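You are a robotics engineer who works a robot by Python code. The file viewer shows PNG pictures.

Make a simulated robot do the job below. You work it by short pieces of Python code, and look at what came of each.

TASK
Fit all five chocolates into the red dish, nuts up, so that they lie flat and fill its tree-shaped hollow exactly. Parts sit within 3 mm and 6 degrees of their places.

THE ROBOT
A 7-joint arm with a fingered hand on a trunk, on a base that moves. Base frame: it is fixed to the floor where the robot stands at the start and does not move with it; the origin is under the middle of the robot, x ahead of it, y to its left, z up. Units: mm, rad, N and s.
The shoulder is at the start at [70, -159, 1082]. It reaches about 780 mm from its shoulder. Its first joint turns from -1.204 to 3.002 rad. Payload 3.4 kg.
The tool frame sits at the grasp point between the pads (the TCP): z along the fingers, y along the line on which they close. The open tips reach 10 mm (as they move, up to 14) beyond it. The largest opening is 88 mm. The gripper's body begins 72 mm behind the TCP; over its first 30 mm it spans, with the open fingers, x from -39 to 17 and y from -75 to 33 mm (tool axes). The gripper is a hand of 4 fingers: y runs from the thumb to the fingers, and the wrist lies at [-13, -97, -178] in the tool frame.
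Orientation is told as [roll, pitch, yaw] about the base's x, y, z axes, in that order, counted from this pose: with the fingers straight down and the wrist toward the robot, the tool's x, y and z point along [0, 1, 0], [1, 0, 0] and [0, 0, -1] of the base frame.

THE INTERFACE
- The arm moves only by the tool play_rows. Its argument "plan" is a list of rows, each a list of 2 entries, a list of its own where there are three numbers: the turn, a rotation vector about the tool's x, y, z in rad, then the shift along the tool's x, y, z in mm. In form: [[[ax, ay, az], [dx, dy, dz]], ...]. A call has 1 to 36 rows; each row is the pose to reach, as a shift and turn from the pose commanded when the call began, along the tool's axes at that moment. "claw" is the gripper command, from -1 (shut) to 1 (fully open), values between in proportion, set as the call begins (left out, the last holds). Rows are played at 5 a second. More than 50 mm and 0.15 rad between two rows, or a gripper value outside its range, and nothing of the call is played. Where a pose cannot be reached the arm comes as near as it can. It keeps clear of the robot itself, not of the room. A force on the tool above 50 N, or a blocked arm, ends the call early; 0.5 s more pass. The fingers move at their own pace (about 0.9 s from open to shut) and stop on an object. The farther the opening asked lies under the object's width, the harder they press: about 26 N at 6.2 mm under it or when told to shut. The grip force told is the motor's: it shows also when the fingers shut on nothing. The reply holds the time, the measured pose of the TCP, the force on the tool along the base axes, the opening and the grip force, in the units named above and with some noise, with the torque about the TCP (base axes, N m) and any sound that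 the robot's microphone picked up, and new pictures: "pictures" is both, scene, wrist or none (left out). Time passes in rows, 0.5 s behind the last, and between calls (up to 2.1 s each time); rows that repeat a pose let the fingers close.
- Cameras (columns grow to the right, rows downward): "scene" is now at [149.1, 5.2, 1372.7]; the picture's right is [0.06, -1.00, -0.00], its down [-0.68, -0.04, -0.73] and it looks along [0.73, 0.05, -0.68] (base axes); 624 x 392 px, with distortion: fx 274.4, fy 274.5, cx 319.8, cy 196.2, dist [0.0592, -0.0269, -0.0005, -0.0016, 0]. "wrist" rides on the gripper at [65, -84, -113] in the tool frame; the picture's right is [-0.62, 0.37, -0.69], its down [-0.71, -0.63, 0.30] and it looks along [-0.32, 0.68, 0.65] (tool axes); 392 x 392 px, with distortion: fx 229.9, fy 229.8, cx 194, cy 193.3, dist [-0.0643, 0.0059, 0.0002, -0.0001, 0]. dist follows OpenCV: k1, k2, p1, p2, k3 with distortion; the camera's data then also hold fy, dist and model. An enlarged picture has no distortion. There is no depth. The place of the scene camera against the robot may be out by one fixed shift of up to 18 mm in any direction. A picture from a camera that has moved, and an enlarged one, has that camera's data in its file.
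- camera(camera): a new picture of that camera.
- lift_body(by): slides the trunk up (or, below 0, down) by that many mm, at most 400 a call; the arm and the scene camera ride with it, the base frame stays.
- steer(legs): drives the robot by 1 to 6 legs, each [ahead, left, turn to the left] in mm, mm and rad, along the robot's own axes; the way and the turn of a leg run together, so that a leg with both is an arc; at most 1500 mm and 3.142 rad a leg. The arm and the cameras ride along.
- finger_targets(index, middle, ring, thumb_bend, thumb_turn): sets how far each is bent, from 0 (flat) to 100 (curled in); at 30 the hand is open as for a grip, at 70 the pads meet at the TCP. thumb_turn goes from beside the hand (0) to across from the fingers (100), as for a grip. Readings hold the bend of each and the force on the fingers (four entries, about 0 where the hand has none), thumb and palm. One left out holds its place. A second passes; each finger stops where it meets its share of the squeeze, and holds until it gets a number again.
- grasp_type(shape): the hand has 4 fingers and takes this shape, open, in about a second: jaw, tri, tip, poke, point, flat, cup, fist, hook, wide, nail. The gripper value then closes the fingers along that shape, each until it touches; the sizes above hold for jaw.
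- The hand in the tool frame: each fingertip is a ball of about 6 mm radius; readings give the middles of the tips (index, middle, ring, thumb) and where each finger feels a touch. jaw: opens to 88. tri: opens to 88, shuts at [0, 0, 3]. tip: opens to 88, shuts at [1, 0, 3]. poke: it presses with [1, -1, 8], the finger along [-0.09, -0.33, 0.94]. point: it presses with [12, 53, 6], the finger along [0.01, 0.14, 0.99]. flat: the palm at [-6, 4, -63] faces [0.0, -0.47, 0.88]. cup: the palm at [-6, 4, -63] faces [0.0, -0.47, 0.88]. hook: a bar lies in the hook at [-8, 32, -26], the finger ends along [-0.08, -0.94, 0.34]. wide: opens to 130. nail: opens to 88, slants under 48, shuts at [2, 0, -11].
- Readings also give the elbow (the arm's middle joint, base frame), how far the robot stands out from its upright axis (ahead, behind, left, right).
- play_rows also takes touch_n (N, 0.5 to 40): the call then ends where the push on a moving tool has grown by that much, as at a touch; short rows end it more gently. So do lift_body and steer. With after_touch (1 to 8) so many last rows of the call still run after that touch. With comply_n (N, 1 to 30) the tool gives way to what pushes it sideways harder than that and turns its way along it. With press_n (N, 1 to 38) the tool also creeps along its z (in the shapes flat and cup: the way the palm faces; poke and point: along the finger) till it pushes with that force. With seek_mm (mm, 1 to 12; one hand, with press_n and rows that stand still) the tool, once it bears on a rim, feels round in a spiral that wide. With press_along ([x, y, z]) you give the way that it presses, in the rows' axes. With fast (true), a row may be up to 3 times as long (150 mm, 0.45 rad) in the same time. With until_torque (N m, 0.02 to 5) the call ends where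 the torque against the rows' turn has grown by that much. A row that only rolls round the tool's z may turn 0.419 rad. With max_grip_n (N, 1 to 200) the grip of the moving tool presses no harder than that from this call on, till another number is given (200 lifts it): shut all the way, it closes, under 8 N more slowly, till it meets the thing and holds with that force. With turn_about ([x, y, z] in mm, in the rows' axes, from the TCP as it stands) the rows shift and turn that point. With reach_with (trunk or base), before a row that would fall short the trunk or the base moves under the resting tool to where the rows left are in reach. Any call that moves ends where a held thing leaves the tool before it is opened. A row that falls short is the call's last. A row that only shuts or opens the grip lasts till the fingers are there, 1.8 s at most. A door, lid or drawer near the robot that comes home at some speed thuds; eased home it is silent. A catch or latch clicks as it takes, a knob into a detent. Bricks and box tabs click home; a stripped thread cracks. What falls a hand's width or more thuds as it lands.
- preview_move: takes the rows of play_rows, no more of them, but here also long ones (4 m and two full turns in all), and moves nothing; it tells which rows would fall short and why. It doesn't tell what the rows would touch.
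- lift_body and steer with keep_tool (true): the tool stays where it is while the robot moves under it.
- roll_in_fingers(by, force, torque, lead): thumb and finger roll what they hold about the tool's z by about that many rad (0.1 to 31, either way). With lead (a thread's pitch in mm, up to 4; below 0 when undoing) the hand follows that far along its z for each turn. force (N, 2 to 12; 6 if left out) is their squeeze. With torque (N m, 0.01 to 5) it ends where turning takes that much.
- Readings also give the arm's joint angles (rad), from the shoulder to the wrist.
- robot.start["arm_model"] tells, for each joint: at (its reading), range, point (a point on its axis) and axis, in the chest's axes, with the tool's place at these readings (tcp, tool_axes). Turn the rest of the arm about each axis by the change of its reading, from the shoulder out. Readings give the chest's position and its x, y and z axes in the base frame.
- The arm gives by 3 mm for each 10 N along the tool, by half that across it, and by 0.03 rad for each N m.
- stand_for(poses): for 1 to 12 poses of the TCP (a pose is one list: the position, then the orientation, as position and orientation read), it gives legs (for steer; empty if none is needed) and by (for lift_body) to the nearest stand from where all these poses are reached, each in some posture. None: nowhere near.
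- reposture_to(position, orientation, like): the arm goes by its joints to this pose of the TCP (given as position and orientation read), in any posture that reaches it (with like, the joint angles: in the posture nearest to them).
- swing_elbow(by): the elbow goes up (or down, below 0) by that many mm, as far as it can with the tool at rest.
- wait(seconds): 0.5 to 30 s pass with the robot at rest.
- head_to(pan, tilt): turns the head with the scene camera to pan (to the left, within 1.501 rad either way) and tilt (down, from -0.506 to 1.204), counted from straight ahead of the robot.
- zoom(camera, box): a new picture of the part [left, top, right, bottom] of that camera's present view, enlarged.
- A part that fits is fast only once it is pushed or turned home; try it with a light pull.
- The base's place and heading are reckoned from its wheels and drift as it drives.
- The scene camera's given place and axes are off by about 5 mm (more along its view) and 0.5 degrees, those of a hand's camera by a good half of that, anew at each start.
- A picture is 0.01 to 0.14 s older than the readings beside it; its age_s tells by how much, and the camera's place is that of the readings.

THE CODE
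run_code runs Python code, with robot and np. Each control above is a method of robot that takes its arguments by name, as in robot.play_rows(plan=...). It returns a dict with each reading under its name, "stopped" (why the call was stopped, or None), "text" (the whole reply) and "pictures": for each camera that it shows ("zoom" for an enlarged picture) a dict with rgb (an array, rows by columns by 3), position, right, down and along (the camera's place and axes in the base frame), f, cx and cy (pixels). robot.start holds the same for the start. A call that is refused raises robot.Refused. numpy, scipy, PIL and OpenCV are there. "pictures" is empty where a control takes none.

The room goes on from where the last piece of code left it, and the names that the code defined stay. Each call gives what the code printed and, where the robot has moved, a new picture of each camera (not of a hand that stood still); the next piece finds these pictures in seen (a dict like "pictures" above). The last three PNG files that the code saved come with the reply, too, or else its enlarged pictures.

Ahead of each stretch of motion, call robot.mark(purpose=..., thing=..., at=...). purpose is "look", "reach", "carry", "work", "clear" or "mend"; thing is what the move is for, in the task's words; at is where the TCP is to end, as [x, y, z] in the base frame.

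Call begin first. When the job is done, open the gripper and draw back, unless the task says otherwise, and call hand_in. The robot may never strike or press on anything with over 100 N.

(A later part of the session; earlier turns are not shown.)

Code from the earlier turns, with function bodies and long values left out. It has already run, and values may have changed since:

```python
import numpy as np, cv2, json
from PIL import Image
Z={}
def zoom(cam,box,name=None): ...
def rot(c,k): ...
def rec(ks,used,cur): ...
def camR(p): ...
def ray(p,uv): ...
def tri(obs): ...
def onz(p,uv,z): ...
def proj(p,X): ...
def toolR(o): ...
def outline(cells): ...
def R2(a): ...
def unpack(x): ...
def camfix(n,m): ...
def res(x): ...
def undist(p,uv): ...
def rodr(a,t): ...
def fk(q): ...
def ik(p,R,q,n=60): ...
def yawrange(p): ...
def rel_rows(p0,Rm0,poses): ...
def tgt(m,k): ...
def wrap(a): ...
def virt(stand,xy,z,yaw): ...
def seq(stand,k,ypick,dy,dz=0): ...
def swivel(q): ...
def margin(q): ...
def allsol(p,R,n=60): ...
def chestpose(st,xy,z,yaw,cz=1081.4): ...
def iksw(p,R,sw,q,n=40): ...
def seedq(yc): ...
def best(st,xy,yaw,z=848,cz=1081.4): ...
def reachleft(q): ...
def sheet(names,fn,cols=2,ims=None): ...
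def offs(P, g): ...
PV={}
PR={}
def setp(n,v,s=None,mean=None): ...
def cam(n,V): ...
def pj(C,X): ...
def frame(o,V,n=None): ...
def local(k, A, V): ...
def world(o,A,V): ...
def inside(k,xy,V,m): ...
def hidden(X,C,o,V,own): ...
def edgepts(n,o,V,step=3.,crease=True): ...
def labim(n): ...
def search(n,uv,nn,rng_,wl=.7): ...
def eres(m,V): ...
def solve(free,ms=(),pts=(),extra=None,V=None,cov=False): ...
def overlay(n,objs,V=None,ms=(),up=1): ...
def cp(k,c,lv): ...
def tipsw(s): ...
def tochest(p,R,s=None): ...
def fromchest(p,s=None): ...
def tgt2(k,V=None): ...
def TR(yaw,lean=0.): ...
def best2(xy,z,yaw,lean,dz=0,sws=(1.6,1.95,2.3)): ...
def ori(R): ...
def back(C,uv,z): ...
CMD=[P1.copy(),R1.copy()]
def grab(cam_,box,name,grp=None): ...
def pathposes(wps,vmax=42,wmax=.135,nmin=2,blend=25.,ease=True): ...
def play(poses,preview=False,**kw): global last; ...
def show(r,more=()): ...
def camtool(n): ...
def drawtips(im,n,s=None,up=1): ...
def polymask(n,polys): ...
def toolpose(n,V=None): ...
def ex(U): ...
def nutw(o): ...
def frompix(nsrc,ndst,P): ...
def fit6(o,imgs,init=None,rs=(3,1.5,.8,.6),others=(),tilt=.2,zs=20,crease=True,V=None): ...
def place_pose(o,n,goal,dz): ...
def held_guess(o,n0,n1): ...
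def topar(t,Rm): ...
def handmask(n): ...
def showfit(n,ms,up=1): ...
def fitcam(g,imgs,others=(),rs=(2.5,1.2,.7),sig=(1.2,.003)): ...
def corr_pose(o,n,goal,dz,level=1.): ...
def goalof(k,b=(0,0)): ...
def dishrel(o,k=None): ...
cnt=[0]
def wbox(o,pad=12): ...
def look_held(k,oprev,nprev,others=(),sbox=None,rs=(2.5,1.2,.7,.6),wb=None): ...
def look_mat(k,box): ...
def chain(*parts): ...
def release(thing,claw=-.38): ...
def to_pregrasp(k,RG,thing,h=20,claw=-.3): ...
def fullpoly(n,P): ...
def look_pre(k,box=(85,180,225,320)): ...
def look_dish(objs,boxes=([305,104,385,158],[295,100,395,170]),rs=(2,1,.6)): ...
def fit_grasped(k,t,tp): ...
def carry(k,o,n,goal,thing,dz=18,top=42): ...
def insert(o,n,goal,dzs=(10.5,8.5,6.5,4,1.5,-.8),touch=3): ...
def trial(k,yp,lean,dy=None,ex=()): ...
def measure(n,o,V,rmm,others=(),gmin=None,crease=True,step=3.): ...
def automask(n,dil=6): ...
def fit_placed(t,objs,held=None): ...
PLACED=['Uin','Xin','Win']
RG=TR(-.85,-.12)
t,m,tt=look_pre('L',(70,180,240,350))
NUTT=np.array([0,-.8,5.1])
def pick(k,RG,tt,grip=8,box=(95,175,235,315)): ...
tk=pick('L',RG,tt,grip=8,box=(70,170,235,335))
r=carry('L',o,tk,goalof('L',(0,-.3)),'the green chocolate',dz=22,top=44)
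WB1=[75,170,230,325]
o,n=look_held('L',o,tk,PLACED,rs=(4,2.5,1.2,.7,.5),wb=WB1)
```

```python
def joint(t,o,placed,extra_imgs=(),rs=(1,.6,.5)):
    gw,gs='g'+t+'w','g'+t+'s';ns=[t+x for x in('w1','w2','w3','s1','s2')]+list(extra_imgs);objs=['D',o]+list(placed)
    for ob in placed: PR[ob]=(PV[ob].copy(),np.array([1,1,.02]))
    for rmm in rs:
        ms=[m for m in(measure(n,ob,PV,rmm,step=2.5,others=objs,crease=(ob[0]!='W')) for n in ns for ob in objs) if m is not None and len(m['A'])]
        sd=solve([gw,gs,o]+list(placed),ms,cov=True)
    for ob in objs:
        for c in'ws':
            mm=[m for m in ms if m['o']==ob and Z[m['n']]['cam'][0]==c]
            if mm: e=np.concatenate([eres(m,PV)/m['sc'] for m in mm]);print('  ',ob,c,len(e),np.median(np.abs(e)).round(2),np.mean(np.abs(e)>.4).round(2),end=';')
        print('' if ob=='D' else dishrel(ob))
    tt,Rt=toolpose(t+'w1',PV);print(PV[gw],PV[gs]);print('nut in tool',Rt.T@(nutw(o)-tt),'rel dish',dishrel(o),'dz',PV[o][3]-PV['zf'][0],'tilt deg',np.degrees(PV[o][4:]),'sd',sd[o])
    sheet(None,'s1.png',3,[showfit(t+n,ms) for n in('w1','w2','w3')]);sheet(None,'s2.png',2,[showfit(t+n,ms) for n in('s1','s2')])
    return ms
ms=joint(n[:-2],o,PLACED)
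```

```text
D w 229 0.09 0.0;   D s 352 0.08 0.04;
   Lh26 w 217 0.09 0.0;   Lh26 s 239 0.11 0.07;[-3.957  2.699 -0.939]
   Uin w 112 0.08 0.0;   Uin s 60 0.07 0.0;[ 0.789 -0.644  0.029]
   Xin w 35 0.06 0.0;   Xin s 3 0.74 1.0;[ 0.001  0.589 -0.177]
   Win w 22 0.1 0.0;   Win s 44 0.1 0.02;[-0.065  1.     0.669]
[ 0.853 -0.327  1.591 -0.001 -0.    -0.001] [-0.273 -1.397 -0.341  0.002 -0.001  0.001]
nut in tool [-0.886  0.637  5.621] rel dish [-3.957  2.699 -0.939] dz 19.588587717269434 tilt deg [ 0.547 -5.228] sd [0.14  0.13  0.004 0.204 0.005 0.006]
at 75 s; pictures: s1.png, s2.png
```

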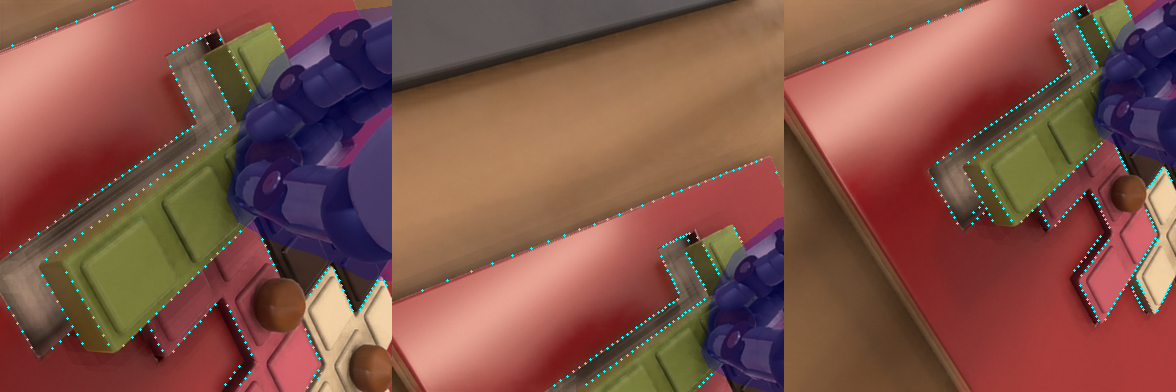

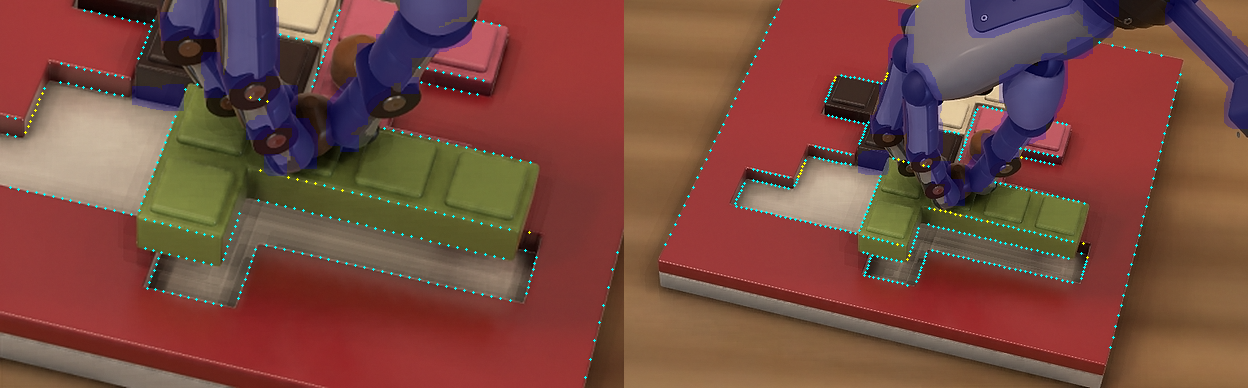

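```python
import io,contextlib
def look2(k,o,n,wb,rs=(2,1.2,.7)):
    with contextlib.redirect_stdout(io.StringIO()): o,n=look_held(k,o,n,PLACED,rs=rs,wb=wb)
    joint(n[:-2],o,PLACED);return o,n
GL=goalof('L',(.2,-.4))
pn,Rn=corr_pose(o,n,GL,14);print(pn,ori(Rn),CMD[0])
ps=pathposes([(pn,Rn)],vmax=4,wmax=.05);print(play(ps,preview=True))
r=play(ps,touch_n=3);show(r)
WB2=[0,125,230,355];WB3=[60,215,237,392]
o,n=look2('L',o,n,WB1)
```

```text
[910.426  70.804 850.995] [-0.033 -0.028  2.006] [910.713  75.039 856.406]
every row is in reach
fingertips at the last pose, as now bent (base frame): [[900.0, 74.0, 847.0], [912.0, 84.0, 848.0], [930.0, 74.0, 907.0], [915.0, 62.0, 848.0]]
stopped None
time 77.5
position [912.5, 71.0, 852.8]
orientation [-0.032, -0.027, 2.001]
force [-0.1, 0.5, 0.1]
torque [-0.01, -0.02, 0.0]
gripper_width 4.9
grasp_force 6.0
fingertips [[7.1, 6.9, 4.7], [-7.2, 11.1, 2.7], [-20.9, -3.2, -54.6], [-0.6, -10.8, 2.9]]
finger forces [3.5, 5.4, 0.0, 0.0, 5.9, 0.0]
joint angles [1.621, 0.628, 1.218, 0.862, -0.642, -1.169, -1.463]
chest position [309.8, -110.9, 1081.3]
cmd [910.426  70.804 850.995] [-0.033 -0.028  2.006]
[]
   D w 217 0.1 0.0;   D s 342 0.09 0.04;
   Lh27 w 234 0.06 0.0;   Lh27 s 242 0.12 0.08;[ 0.167  1.153 -0.764]
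   Uin w 177 0.07 0.0;   Uin s 76 0.09 0.04;[ 0.834 -0.696  0.137]
   Xin w 66 0.05 0.0;   Xin s 11 0.02 0.09;[ 0.125  0.515 -0.331]
   Win w 8 0.06 0.0;   Win s 40 0.09 0.02;[-0.107  0.766  0.198]
[ 1.114 -0.426  1.753 -0.001  0.001 -0.001] [-0.329 -1.358 -0.171  0.002 -0.001  0.001]
nut in tool [-1.143  0.313  5.228] rel dish [ 0.167  1.153 -0.764] dz 15.015142055188221 tilt deg [ 0.807 -0.902] sd [0.135 0.114 0.003 0.196 0.005 0.006]
at 77 s; pictures: scene, wrist, s1.png, s2.png
```

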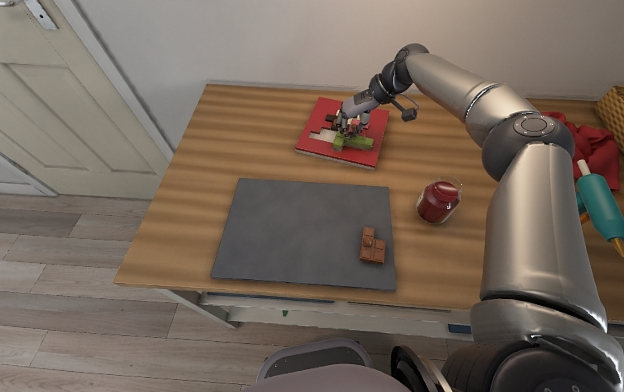

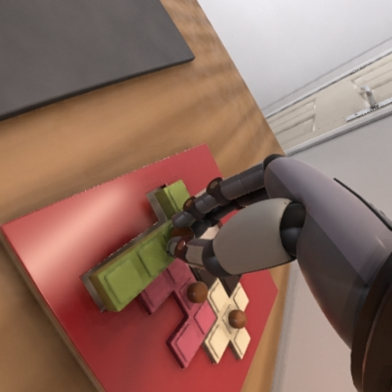

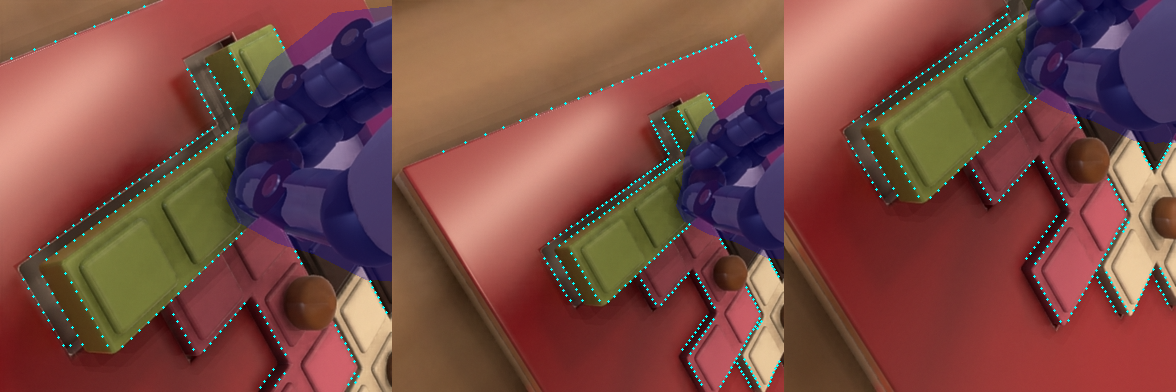

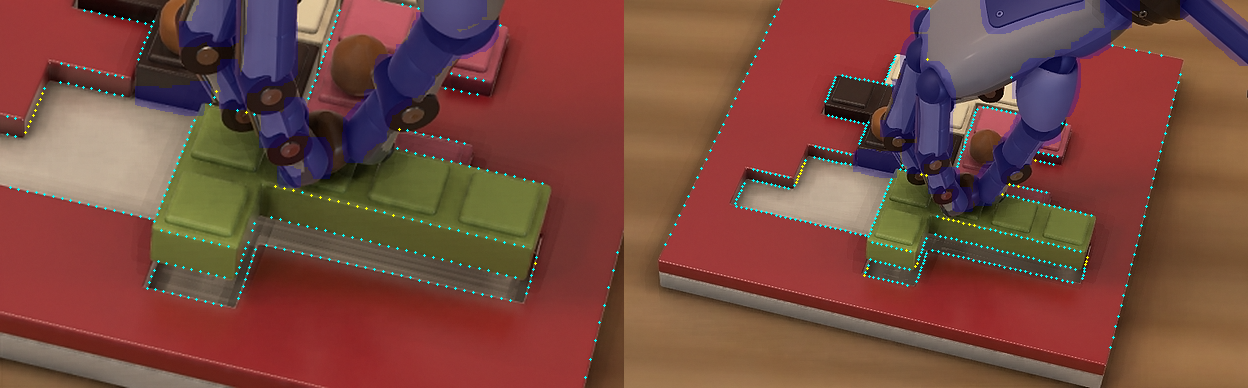

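```python
r=insert(o,n,GL,dzs=(14,13.2,11.5,9.3))
o,n=look2('L',o,n,WB1)
```

```text
stopped None
time 78.7
position [910.5, 71.9, 845.2]
orientation [-0.011, -0.023, 2.02]
force [0.3, -1.5, -0.8]
torque [0.01, 0.0, 0.05]
gripper_width 4.9
grasp_force 5.7
fingertips [[7.1, 6.9, 4.7], [-7.2, 11.1, 2.7], [-20.9, -3.2, -54.6], [-0.6, -10.8, 2.9]]
finger forces [3.6, 5.5, 0.0, 0.0, 5.9, 0.0]
joint angles [1.607, 0.599, 1.216, 0.819, -0.635, -1.201, -1.478]
chest position [309.9, -110.9, 1081.3]
cmd [909.295  70.945 845.313] [-0.013 -0.022  2.019]
[]
   D w 103 0.06 0.0;   D s 341 0.09 0.06;
   Lh28 w 234 0.13 0.26;   Lh28 s 248 0.11 0.06;[-0.536 -1.37   0.083]
   Uin w 175 0.05 0.0;   Uin s 75 0.11 0.09;[ 0.828 -0.913  0.137]
   Xin w 44 0.05 0.0;   Xin s 9 0.03 0.0;[ 0.16   0.389 -0.369]
   Win w 15 0.06 0.0;   Win s 48 0.14 0.06;[-0.075  0.965  0.439]
[ 0.76   0.145  2.169  0.    -0.001 -0.001] [-0.126 -1.085 -0.106  0.001 -0.     0.   ]
nut in tool [-1.05   0.213  4.935] rel dish [-0.536 -1.37   0.083] dz 9.638690167303707 tilt deg [-0.351 -0.035] sd [0.163 0.123 0.004 0.207 0.004 0.006]
at 79 s; pictures: scene, wrist, s1.png, s2.png
```

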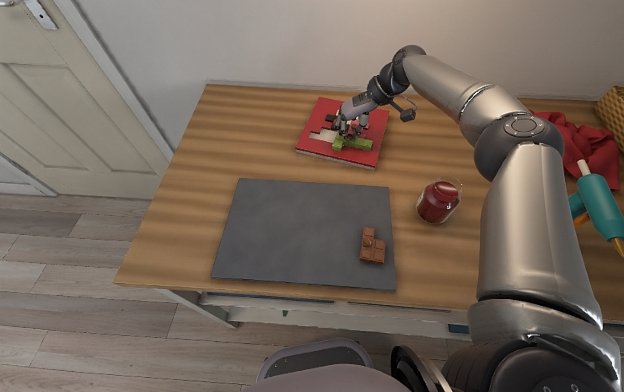

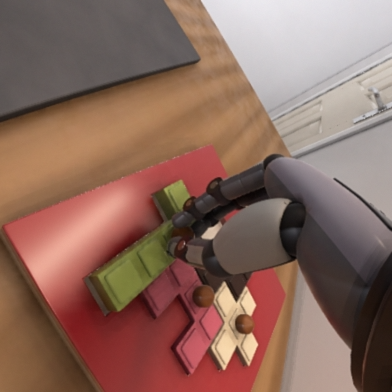

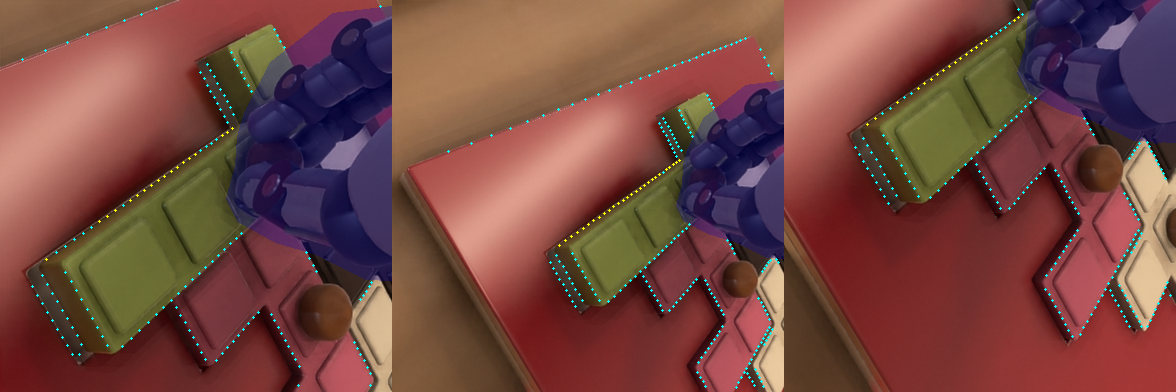

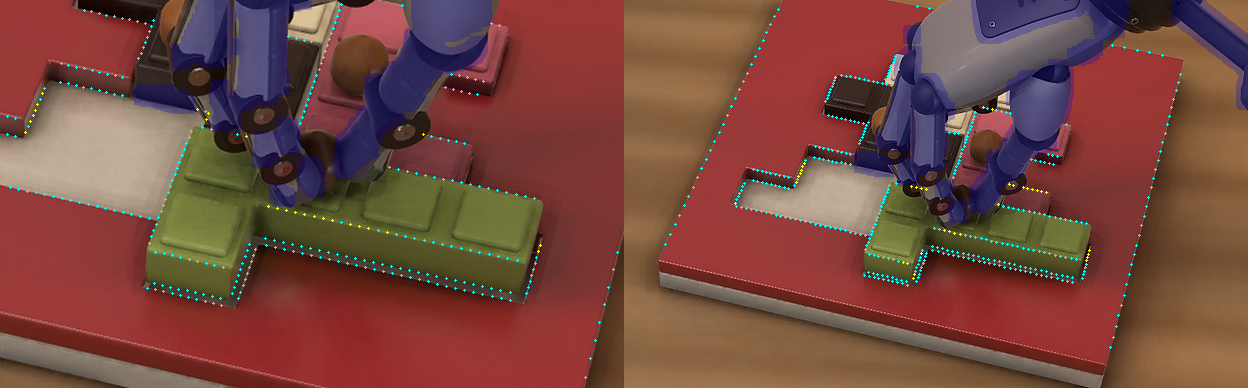

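```python
r=insert(o,n,goalof('L',(.1,-.35)),dzs=(9.4,8.6,7.2,5.3),touch=2.5)
o,n=look2('L',o,n,WB1)
```

```text
stopped None
time 79.9
position [909.0, 71.0, 840.1]
orientation [-0.012, -0.032, 2.018]
force [-0.7, 0.1, -0.2]
torque [0.04, 0.01, -0.01]
gripper_width 4.9
grasp_force 5.9
fingertips [[7.1, 6.9, 4.7], [-7.2, 11.1, 2.7], [-20.9, -3.2, -54.6], [-0.6, -10.8, 2.9]]
finger forces [3.5, 5.5, 0.0, 0.0, 5.8, 0.0]
joint angles [1.592, 0.6, 1.22, 0.806, -0.625, -1.201, -1.497]
chest position [309.8, -110.9, 1081.3]
cmd [910.392  70.272 840.97 ] [-0.015 -0.028  2.017]
[]
   D w 52 0.04 0.0;   D s 274 0.09 0.05;
   Lh29 w 106 0.04 0.0;   Lh29 s 158 0.14 0.1;[ 0.817 -0.775  0.183]
   Uin w 168 0.06 0.0;   Uin s 60 0.09 0.1;[ 0.953 -0.854  0.169]
   Xin w 29 0.06 0.0;   Xin s 11 0.01 0.0;[ 0.213  0.354 -0.135]
   Win s 60 0.09 0.13;[-0.049  0.656  0.034]
[ 0.765 -0.859  2.251 -0.001  0.001  0.001] [ 0.123 -0.477  0.077  0.001  0.     0.   ]
nut in tool [-1.309  0.321  5.298] rel dish [ 0.817 -0.775  0.183] dz 4.081176497656543 tilt deg [ 0.613 -0.284] sd [0.215 0.154 0.004 0.255 0.006 0.007]
at 80 s; pictures: scene, wrist, s1.png, s2.png
```

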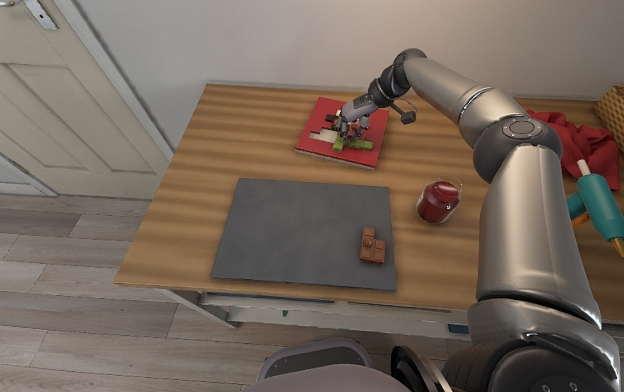

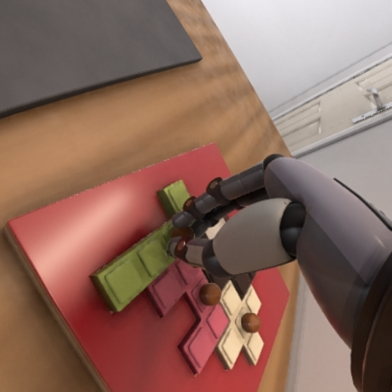

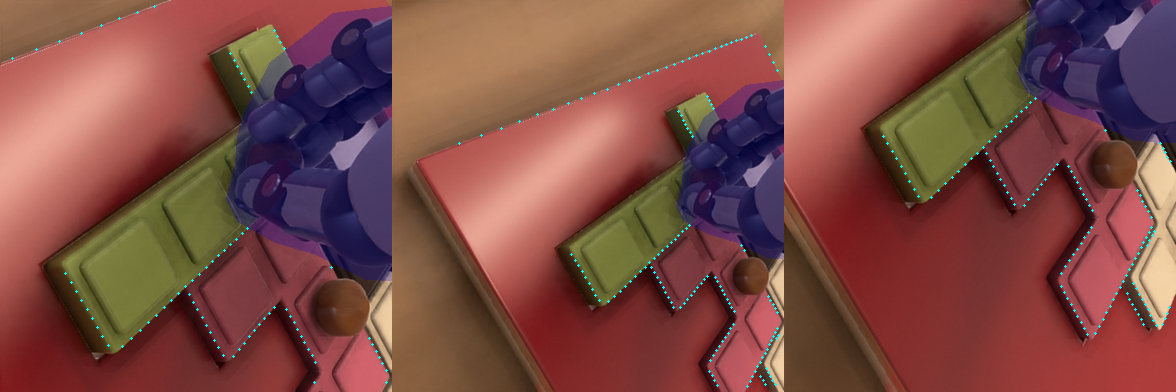

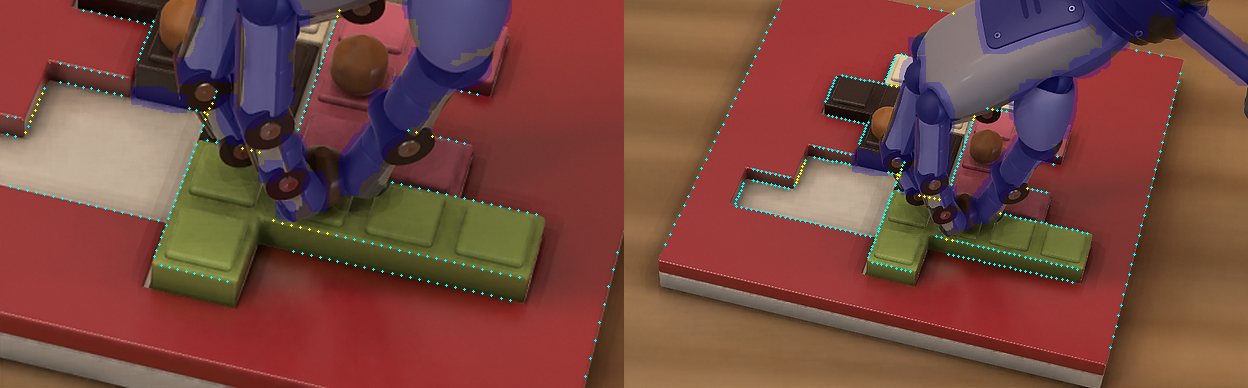

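```python
r=insert(o,n,goalof('L',(.6,-.6)),dzs=(2,-.2),touch=2.5)
o,n=look2('L',o,n,WB1)
for lean in(-.05,-.12,-.17):
    for yp in(-.8,-.6,-.4): trial('P',yp,lean,ex=[(.17,0),(0,.1),(-.17,.1)])
```

```text
stopped None
time 80.7
position [911.8, 71.2, 837.0]
orientation [-0.001, -0.022, 2.009]
force [0.8, -0.3, -0.4]
torque [-0.03, 0.01, 0.0]
gripper_width 5.0
grasp_force 5.9
fingertips [[7.1, 6.9, 4.7], [-7.2, 11.1, 2.7], [-20.9, -3.2, -54.6], [-0.6, -10.8, 2.9]]
finger forces [3.5, 5.3, 0.0, 0.1, 5.9, 0.0]
joint angles [1.585, 0.585, 1.213, 0.784, -0.625, -1.206, -1.491]
chest position [309.8, -111.0, 1081.4]
cmd [910.665  70.78  836.706] [-0.006 -0.021  2.014]
[]
   D w 166 0.07 0.02;   D s 297 0.09 0.03;
   Lh30 w 112 0.07 0.03;   Lh30 s 157 0.13 0.07;[ 0.49   0.043 -0.121]
   Uin w 155 0.05 0.0;   Uin s 57 0.1 0.05;[ 0.897 -0.572  0.077]
   Xin w 13 0.05 0.0;   Xin s 12 0.02 0.0;[ 0.223  0.196 -0.069]
   Win s 61 0.18 0.2;[-0.05   0.894  0.143]
[ 0.016 -1.18   1.914 -0.002  0.001 -0.   ] [ 0.268 -0.462  0.126  0.     0.     0.   ]
nut in tool [-1.387  0.406  5.499] rel dish [ 0.49   0.043 -0.121] dz 0.21787571836853203 tilt deg [0.376 0.05 ] sd [0.176 0.137 0.004 0.222 0.005 0.006]
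P -0.8 -0.05 0.66 every row is in reach
P -0.6 -0.05 0.86 every row is in reach
P -0.4 -0.05 1.06 would fall short: row 6, 7, 8, 9 (row 6: joint 4 at its end (1 is at the shoulder); short by 7.0 mm and 0.052 rad; another posture of the arm reaches the last pose; with 
P -0.8 -0.12 0.66 every row is in reach
P -0.6 -0.12 0.86 every row is in reach
P -0.4 -0.12 1.06 every row is in reach
P -0.8 -0.17 0.66 every row is in reach
P -0.6 -0.17 0.86 every row is in reach
P -0.4 -0.17 1.06 every row is in reach
at 81 s; pictures: scene, wrist, s1.png, s2.png
```

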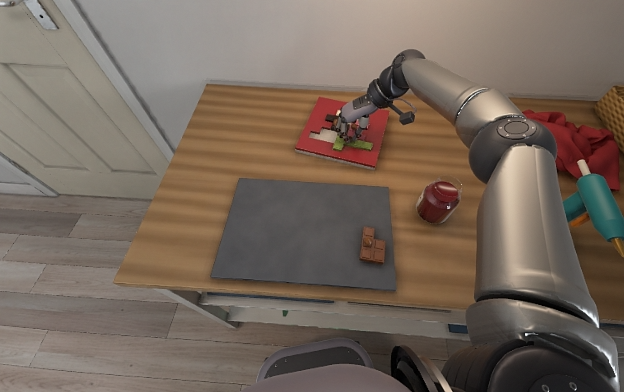

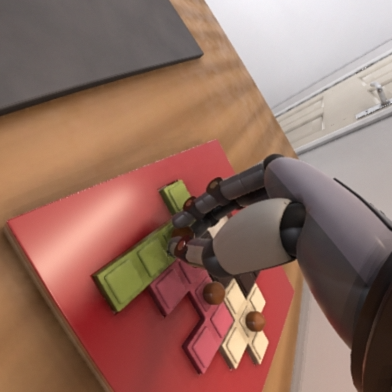

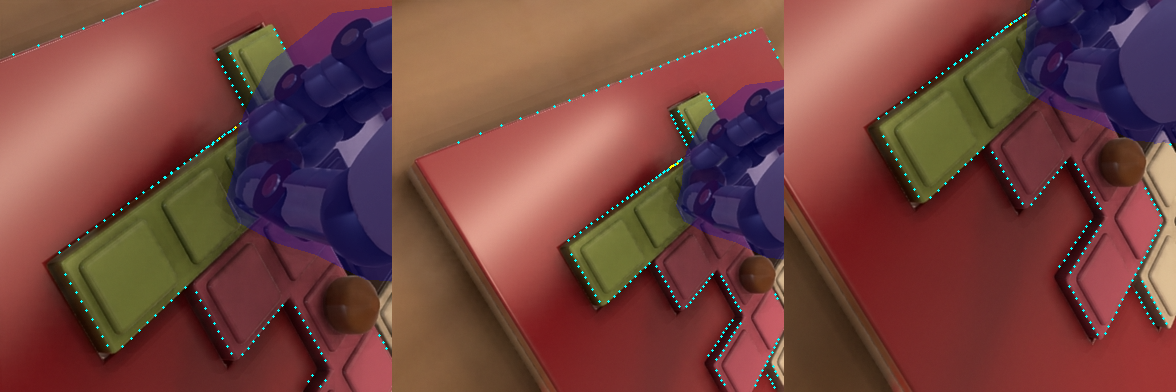

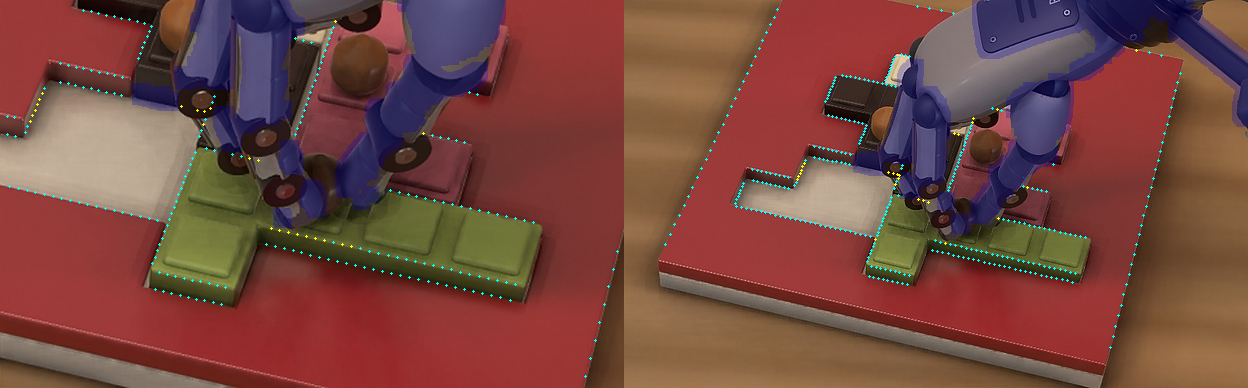

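```python
setp('Lin',PV[o][:3]);PLACED=['Uin','Xin','Win','Lin']
r=release('the green chocolate',claw=-.45);print(r['gripper_width'],r['force'],r['finger forces'])
RG=TR(-.6,-.1)
r=to_pregrasp('P',RG,'the brown chocolate');show(r)
t,m,tt=look_pre('P',(85,180,225,320))
sheet(None,'s1.png',1,[showfit(t,[m],2)])
```

```text
21.8 [-0.3, 0.6, 0.1] [0.1, 0.0, 0.0, 0.0, 0.0, 0.0]
22 every row is in reach
stopped None
time 88.6
position [661.5, -54.6, 857.4]
orientation [-0.105, 0.004, -0.598]
force [-0.1, 0.1, 0.5]
torque [0.0, 0.02, 0.0]
gripper_width 27.6
grasp_force 0.2
fingertips [[6.8, 22.1, 4.1], [-7.0, 21.3, 3.8], [-20.5, -5.6, -47.1], [-0.2, -22.6, 3.2]]
finger forces [0.0, 0.0, 0.1, 0.1, 0.1, 0.0]
joint angles [2.169, 0.565, 0.822, 2.428, -1.62, -1.59, 2.815]
chest position [309.7, -110.2, 1081.0]
cmd [661.851 -55.933 855.516] [-0.1  0.  -0.6]
[]
[ 0.712  0.358  1.421 -0.     0.     0.   ] n 132 med 0.07 out 0.0 true-cmd [-0.96   1.729  0.331] nut in tool [ 1.221  1.073 25.41 ]
at 89 s; pictures: scene, wrist, s1.png
```

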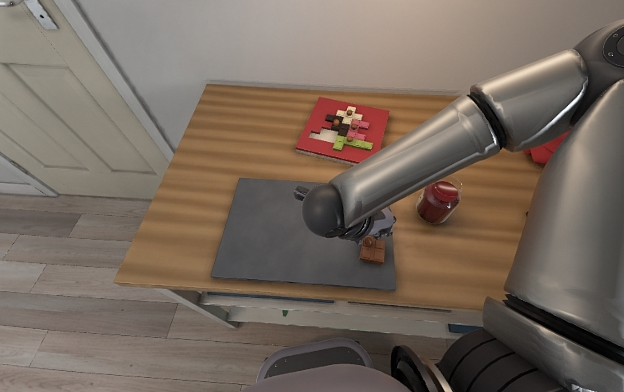

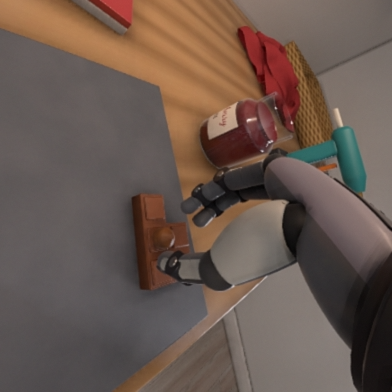

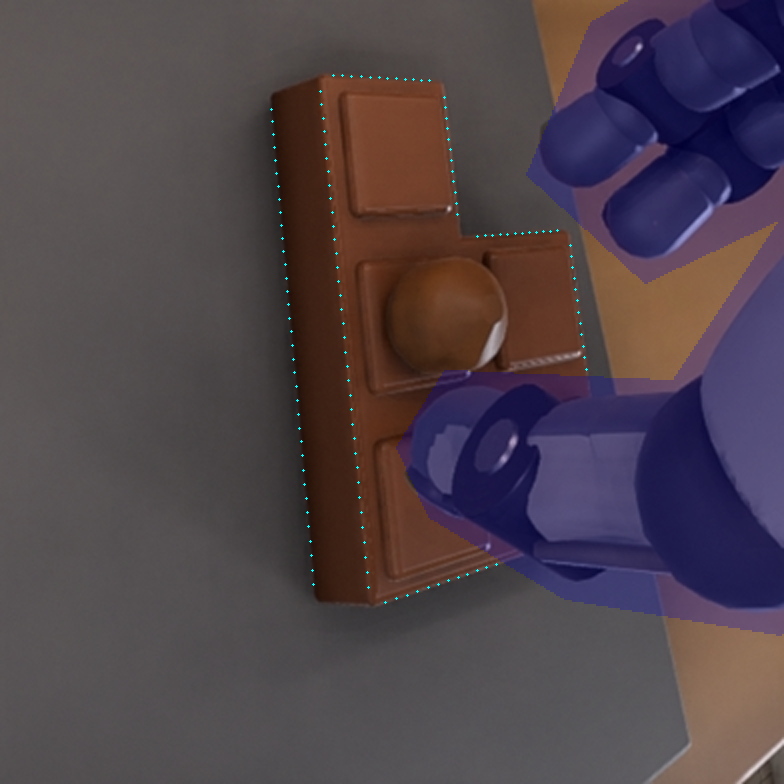

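```python
_am=automask
automask=lambda n:None
ns,msd=look_dish(PLACED,boxes=([305,102,385,156],[295,100,395,170],[305,118,360,154]));automask=_am
im=showfit(ns[0],msd,2)
tk=pick('P',RG,tt,grip=9);o=fit_grasped('P',tk,t)
Image.fromarray(im).save('s2.png')
```

```text
gq32 [ 0.112  0.521 -0.325 -0.001  0.    -0.   ] n 495 med 0.05 out 0.04
Uin [ 0.805 -0.493 -0.048] n 223 med 0.06 out 0.0
Xin [0.258 0.361 0.255] n 154 med 0.04 out 0.0
Win [-0.13   0.99   0.226] n 210 med 0.17 out 0.12
Lin [ 0.503  0.304 -0.18 ] n 274 med 0.07 out 0.01
down None [662.0, -55.0, 836.3] [0.3, 0.2, 1.7] [2.0, 0.0, 0.0, 0.0, 0.0, 0.0]
stopped None
time 91.9
position [661.9, -54.9, 836.1]
orientation [-0.105, 0.002, -0.598]
force [-0.1, 1.0, 0.7]
torque [0.0, -0.02, 0.0]
gripper_width 7.2
grasp_force 6.0
fingertips [[6.6, 7.7, 3.0], [-7.0, 10.3, 3.1], [-20.9, -6.2, -52.1], [1.3, -10.2, 3.4]]
finger forces [2.2, 3.5, 0.0, 0.0, 5.0, 0.1]
joint angles [2.101, 0.55, 0.794, 2.41, -1.689, -1.574, 2.85]
chest position [309.3, -110.7, 1081.8]
cmd [662.571 -57.23  835.516] [-0.1  0.  -0.6]
[]
Pk33 [661.682 -58.143  -1.33  809.847   0.003  -0.031] sd [0.137 0.385 0.008 0.36  0.014 0.012] n 108 med 0.11 out 0.08
nut in tool [-1.102 -0.05   5.616] moved [ 0.779 -2.242  0.025] tilt [ 0.162 -1.774]
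at 92 s; pictures: scene, wrist, s1.png, s2.png
```

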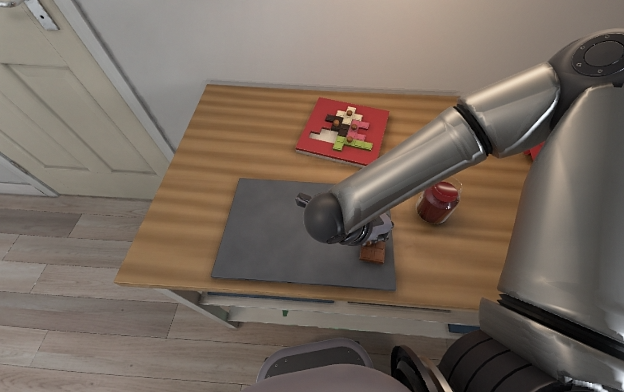

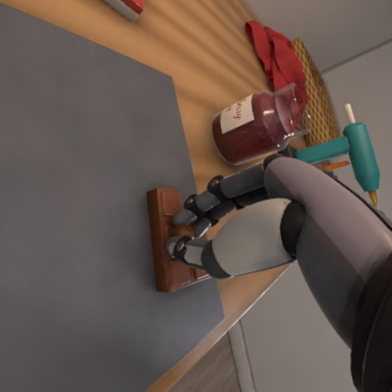

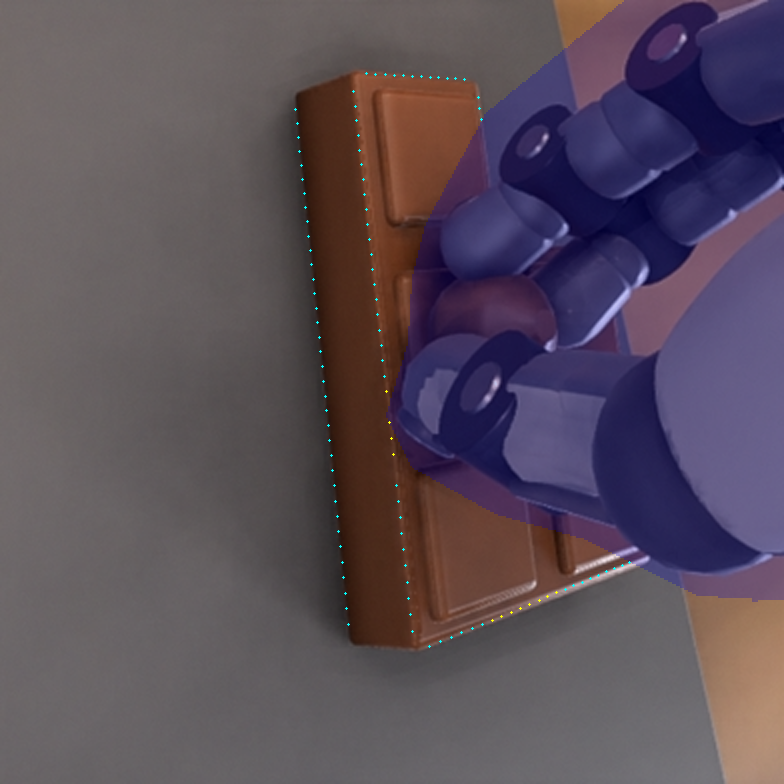

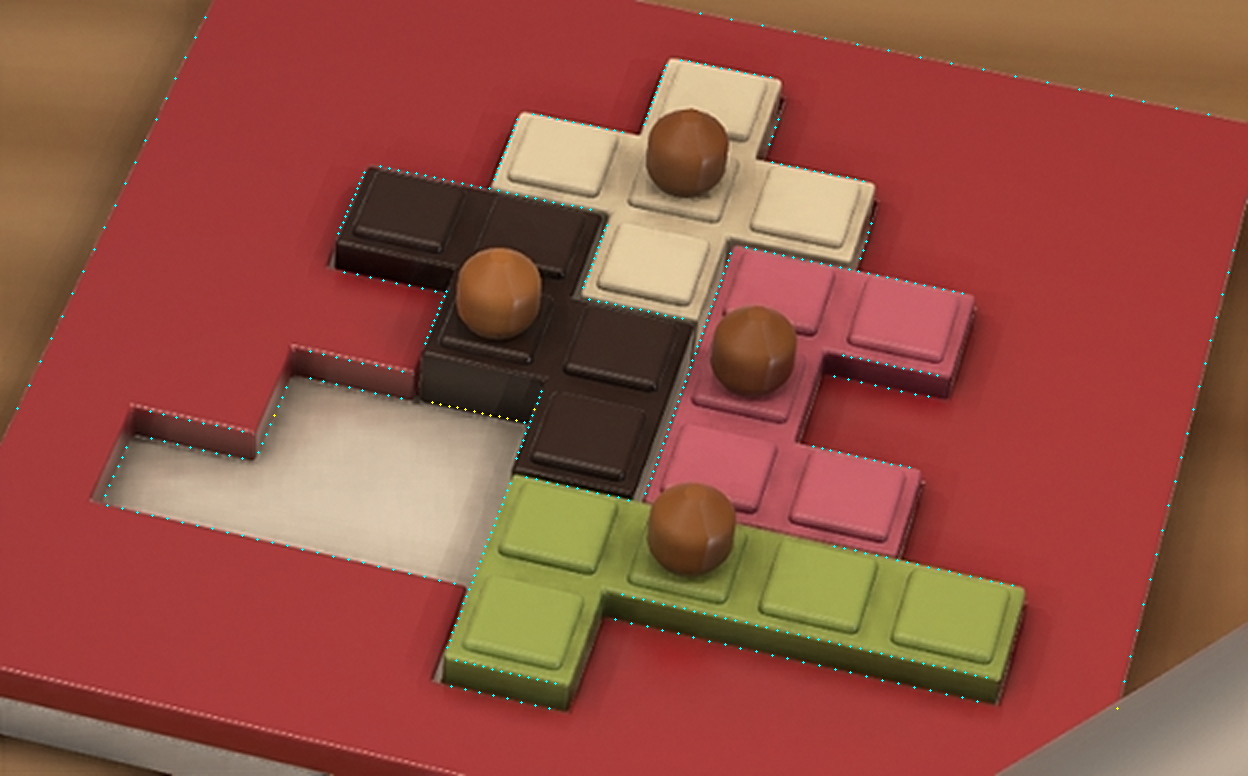

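```python
GP=goalof('P',(-.1,0))
r=carry('P',o,tk,GP,'the brown chocolate',dz=32,top=46)
SB=[300,110,362,150];WB1=[105,175,235,305];WB2=[40,130,240,330];WB3=[60,215,237,392]
```

```text
16 every row is in reach [903.172 147.906 867.823] [-0.1    0.     0.839]
stopped None
time 95.7
position [903.0, 150.5, 868.1]
orientation [-0.098, 0.003, 0.844]
force [0.1, -0.1, -0.7]
torque [0.05, 0.0, 0.0]
gripper_width 8.6
grasp_force 9.4
fingertips [[6.6, 7.7, 3.0], [-8.5, 10.3, 3.8], [-21.4, -3.6, -54.8], [-0.2, -10.0, 1.6]]
finger forces [2.7, 4.6, 0.1, 0.1, 6.5, 0.0]
joint angles [1.922, 0.496, 0.89, 1.372, -1.663, -0.654, 0.707]
chest position [309.0, -110.0, 1080.0]
cmd [903.172 147.906 867.823] [-0.1    0.     0.839]
[]
at 96 s; pictures: scene, wrist
```

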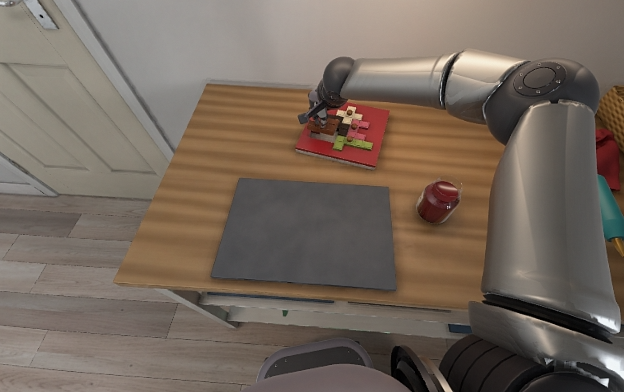

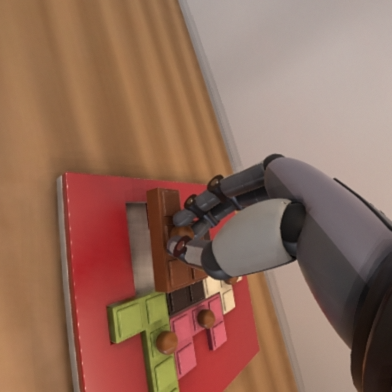

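```python
WB2=[30,140,230,340];WB3=[50,215,227,392];SB=[298,106,360,148]
o,n=look2('P',o,tk,WB1,rs=(3.5,2,1.2,.7))
```

```text
D w 229 0.04 0.0;   D s 251 0.03 0.06;
   Ph34 w 202 0.05 0.13;   Ph34 s 171 0.16 0.13;[-3.261 -0.826 -1.734]
   Uin w 95 0.06 0.02;   Uin s 112 0.04 0.0;[ 0.813 -0.454 -0.115]
   Xin w 37 0.04 0.0;   Xin s 104 0.05 0.0;[0.259 0.324 0.171]
   Win w 69 0.11 0.01;   Win s 75 0.19 0.05;[-0.407  1.031  0.626]
   Lin w 104 0.1 0.0;   Lin s 127 0.09 0.01;[ 0.56   0.308 -0.265]
[-0.793 -0.918  0.318 -0.001  0.001 -0.   ] [ 0.596  0.642 -0.23  -0.001  0.001 -0.   ]
nut in tool [-0.645 -0.064  5.375] rel dish [-3.261 -0.826 -1.734] dz 31.45931264054252 tilt deg [0.863 3.176] sd [0.206 0.092 0.004 0.208 0.006 0.004]
at 96 s; pictures: s1.png, s2.png
```

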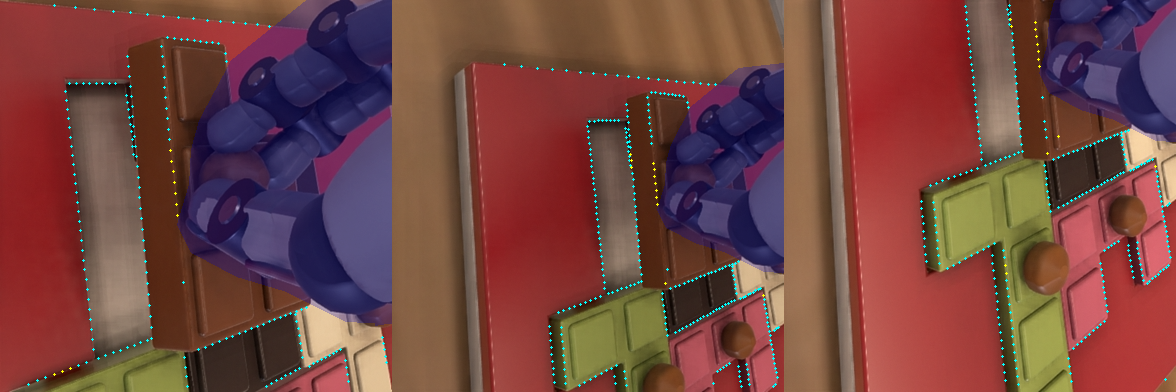

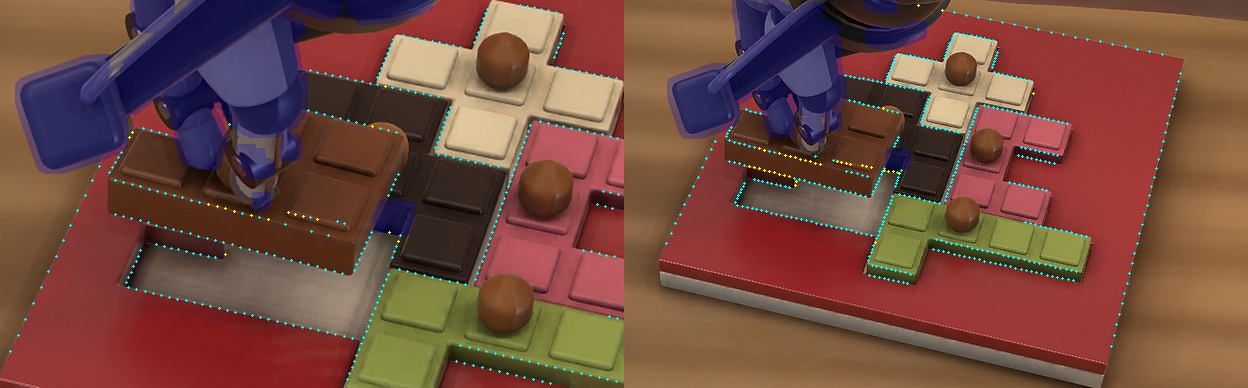

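```python
GP=goalof('P',(-.25,0))
pa,Ra=corr_pose(o,n,GP,26);pn,Rn=corr_pose(o,n,GP,14.3)
ps=pathposes([(pa,Ra),(pn,Rn)],vmax=8,wmax=.06,blend=2)
r=play(ps,touch_n=3);show(r)
SB=[300,114,362,154]
o,n=look2('P',o,n,WB1)
```

```text
stopped None
time 97.8
position [901.8, 146.2, 850.7]
orientation [-0.149, -0.025, 0.873]
force [0.5, -0.6, -0.8]
torque [0.0, 0.07, 0.0]
gripper_width 7.8
grasp_force 9.2
fingertips [[6.9, 7.0, 3.0], [-8.5, 10.3, 3.8], [-21.4, -3.6, -54.8], [-0.7, -9.7, 2.2]]
finger forces [2.7, 5.5, 0.0, 0.1, 6.9, 0.0]
joint angles [1.895, 0.499, 0.869, 1.415, -1.826, -0.625, 0.812]
chest position [308.8, -110.1, 1082.0]
cmd [902.894 145.348 850.631] [-0.151 -0.026  0.869]
[]
   D w 177 0.06 0.02;   D s 187 0.07 0.01;
   Ph35 w 203 0.06 0.07;   Ph35 s 117 0.13 0.15;[ 0.329 -0.009  3.725]
   Uin w 56 0.06 0.09;   Uin s 113 0.06 0.0;[ 0.854 -0.459 -0.145]
   Xin w 24 0.04 0.0;   Xin s 31 0.07 0.03;[ 0.42   0.377 -0.051]
   Win w 47 0.03 0.04;   Win s 25 0.3 0.44;[-0.337  1.486  0.137]
   Lin w 86 0.1 0.0;   Lin s 131 0.1 0.02;[ 0.572  0.312 -0.238]
[-0.044 -1.066  1.355 -0.    -0.001 -0.002] [ 0.659 -0.003 -0.175 -0.     0.001 -0.001]
nut in tool [-1.052 -0.234  5.347] rel dish [ 0.329 -0.009  3.725] dz 14.852957053406271 tilt deg [-0.63  -1.727] sd [0.287 0.098 0.006 0.277 0.008 0.005]
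at 98 s; pictures: scene, wrist, s1.png, s2.png
```

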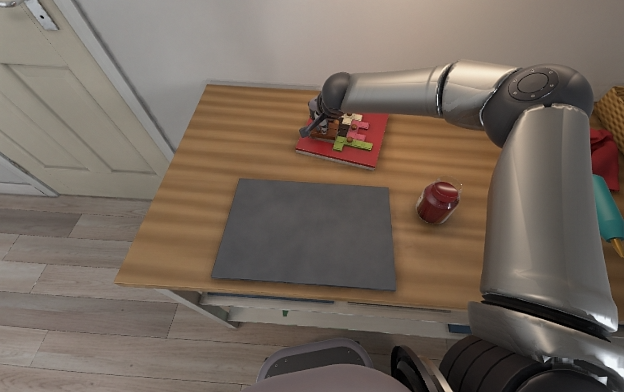

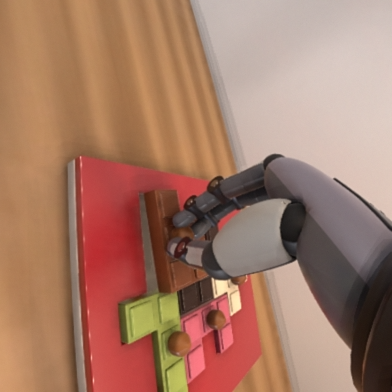

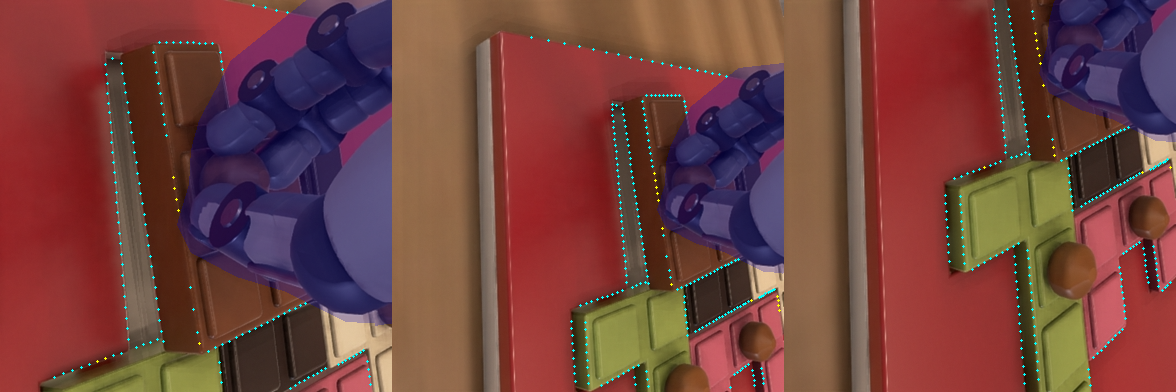

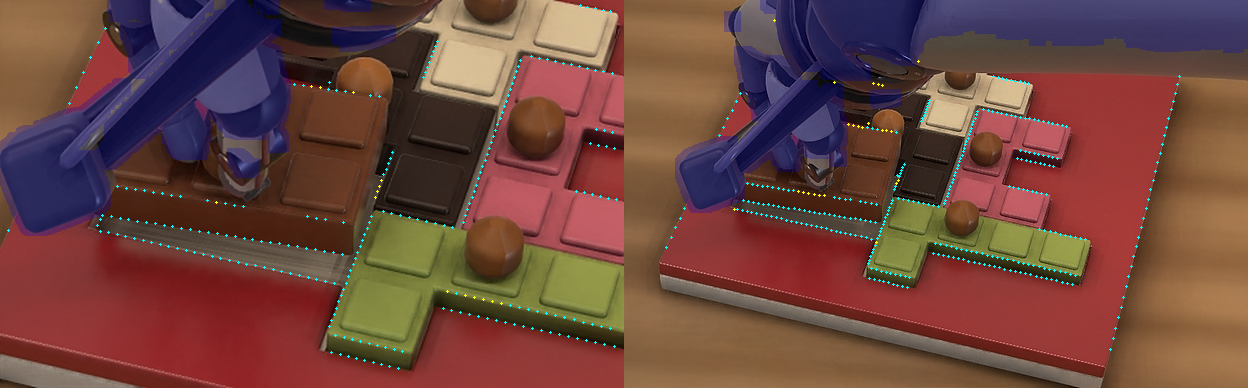

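```python
r=insert(o,n,goalof('P',(-.35,0)),dzs=(14.3,13.6,12.6,10),touch=2.5)
o,n=look2('P',o,n,WB1)
```

```text
stopped None
time 99.0
position [903.2, 146.3, 847.1]
orientation [-0.123, -0.013, 0.8]
force [-0.4, -0.1, -0.9]
torque [-0.02, 0.04, -0.03]
gripper_width 8.0
grasp_force 8.8
fingertips [[8.2, 7.4, 2.7], [-6.6, 11.0, 3.3], [-21.4, -3.6, -54.8], [-0.4, -10.0, 2.2]]
finger forces [2.1, 5.6, 0.0, 0.1, 7.2, 0.0]
joint angles [1.883, 0.483, 0.869, 1.389, -1.812, -0.644, 0.869]
chest position [308.8, -110.0, 1082.0]
cmd [903.668 145.822 845.839] [-0.121 -0.015  0.804]
[]
   D w 177 0.04 0.0;   D s 195 0.08 0.01;
   Ph36 w 214 0.04 0.04;   Ph36 s 157 0.08 0.01;[ 0.593  0.91  -0.502]
   Uin w 59 0.05 0.0;   Uin s 113 0.06 0.0;[ 0.856 -0.519 -0.088]
   Xin w 14 0.07 0.0;   Xin s 31 0.07 0.03;[0.401 0.248 0.022]
   Win w 50 0.03 0.0;   Win s 12 0.22 0.17;[-0.384  1.732  0.07 ]
   Lin w 81 0.11 0.0;   Lin s 132 0.1 0.02;[ 0.588  0.298 -0.281]
[ 0.327 -1.005  1.419 -0.    -0.001 -0.001] [ 0.514 -0.294 -0.217  0.     0.001 -0.001]
nut in tool [-0.785 -0.067  5.167] rel dish [ 0.593  0.91  -0.502] dz 10.131281737292738 tilt deg [-1.703 -0.346] sd [0.211 0.086 0.006 0.208 0.007 0.004]
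at 99 s; pictures: scene, wrist, s1.png, s2.png
```

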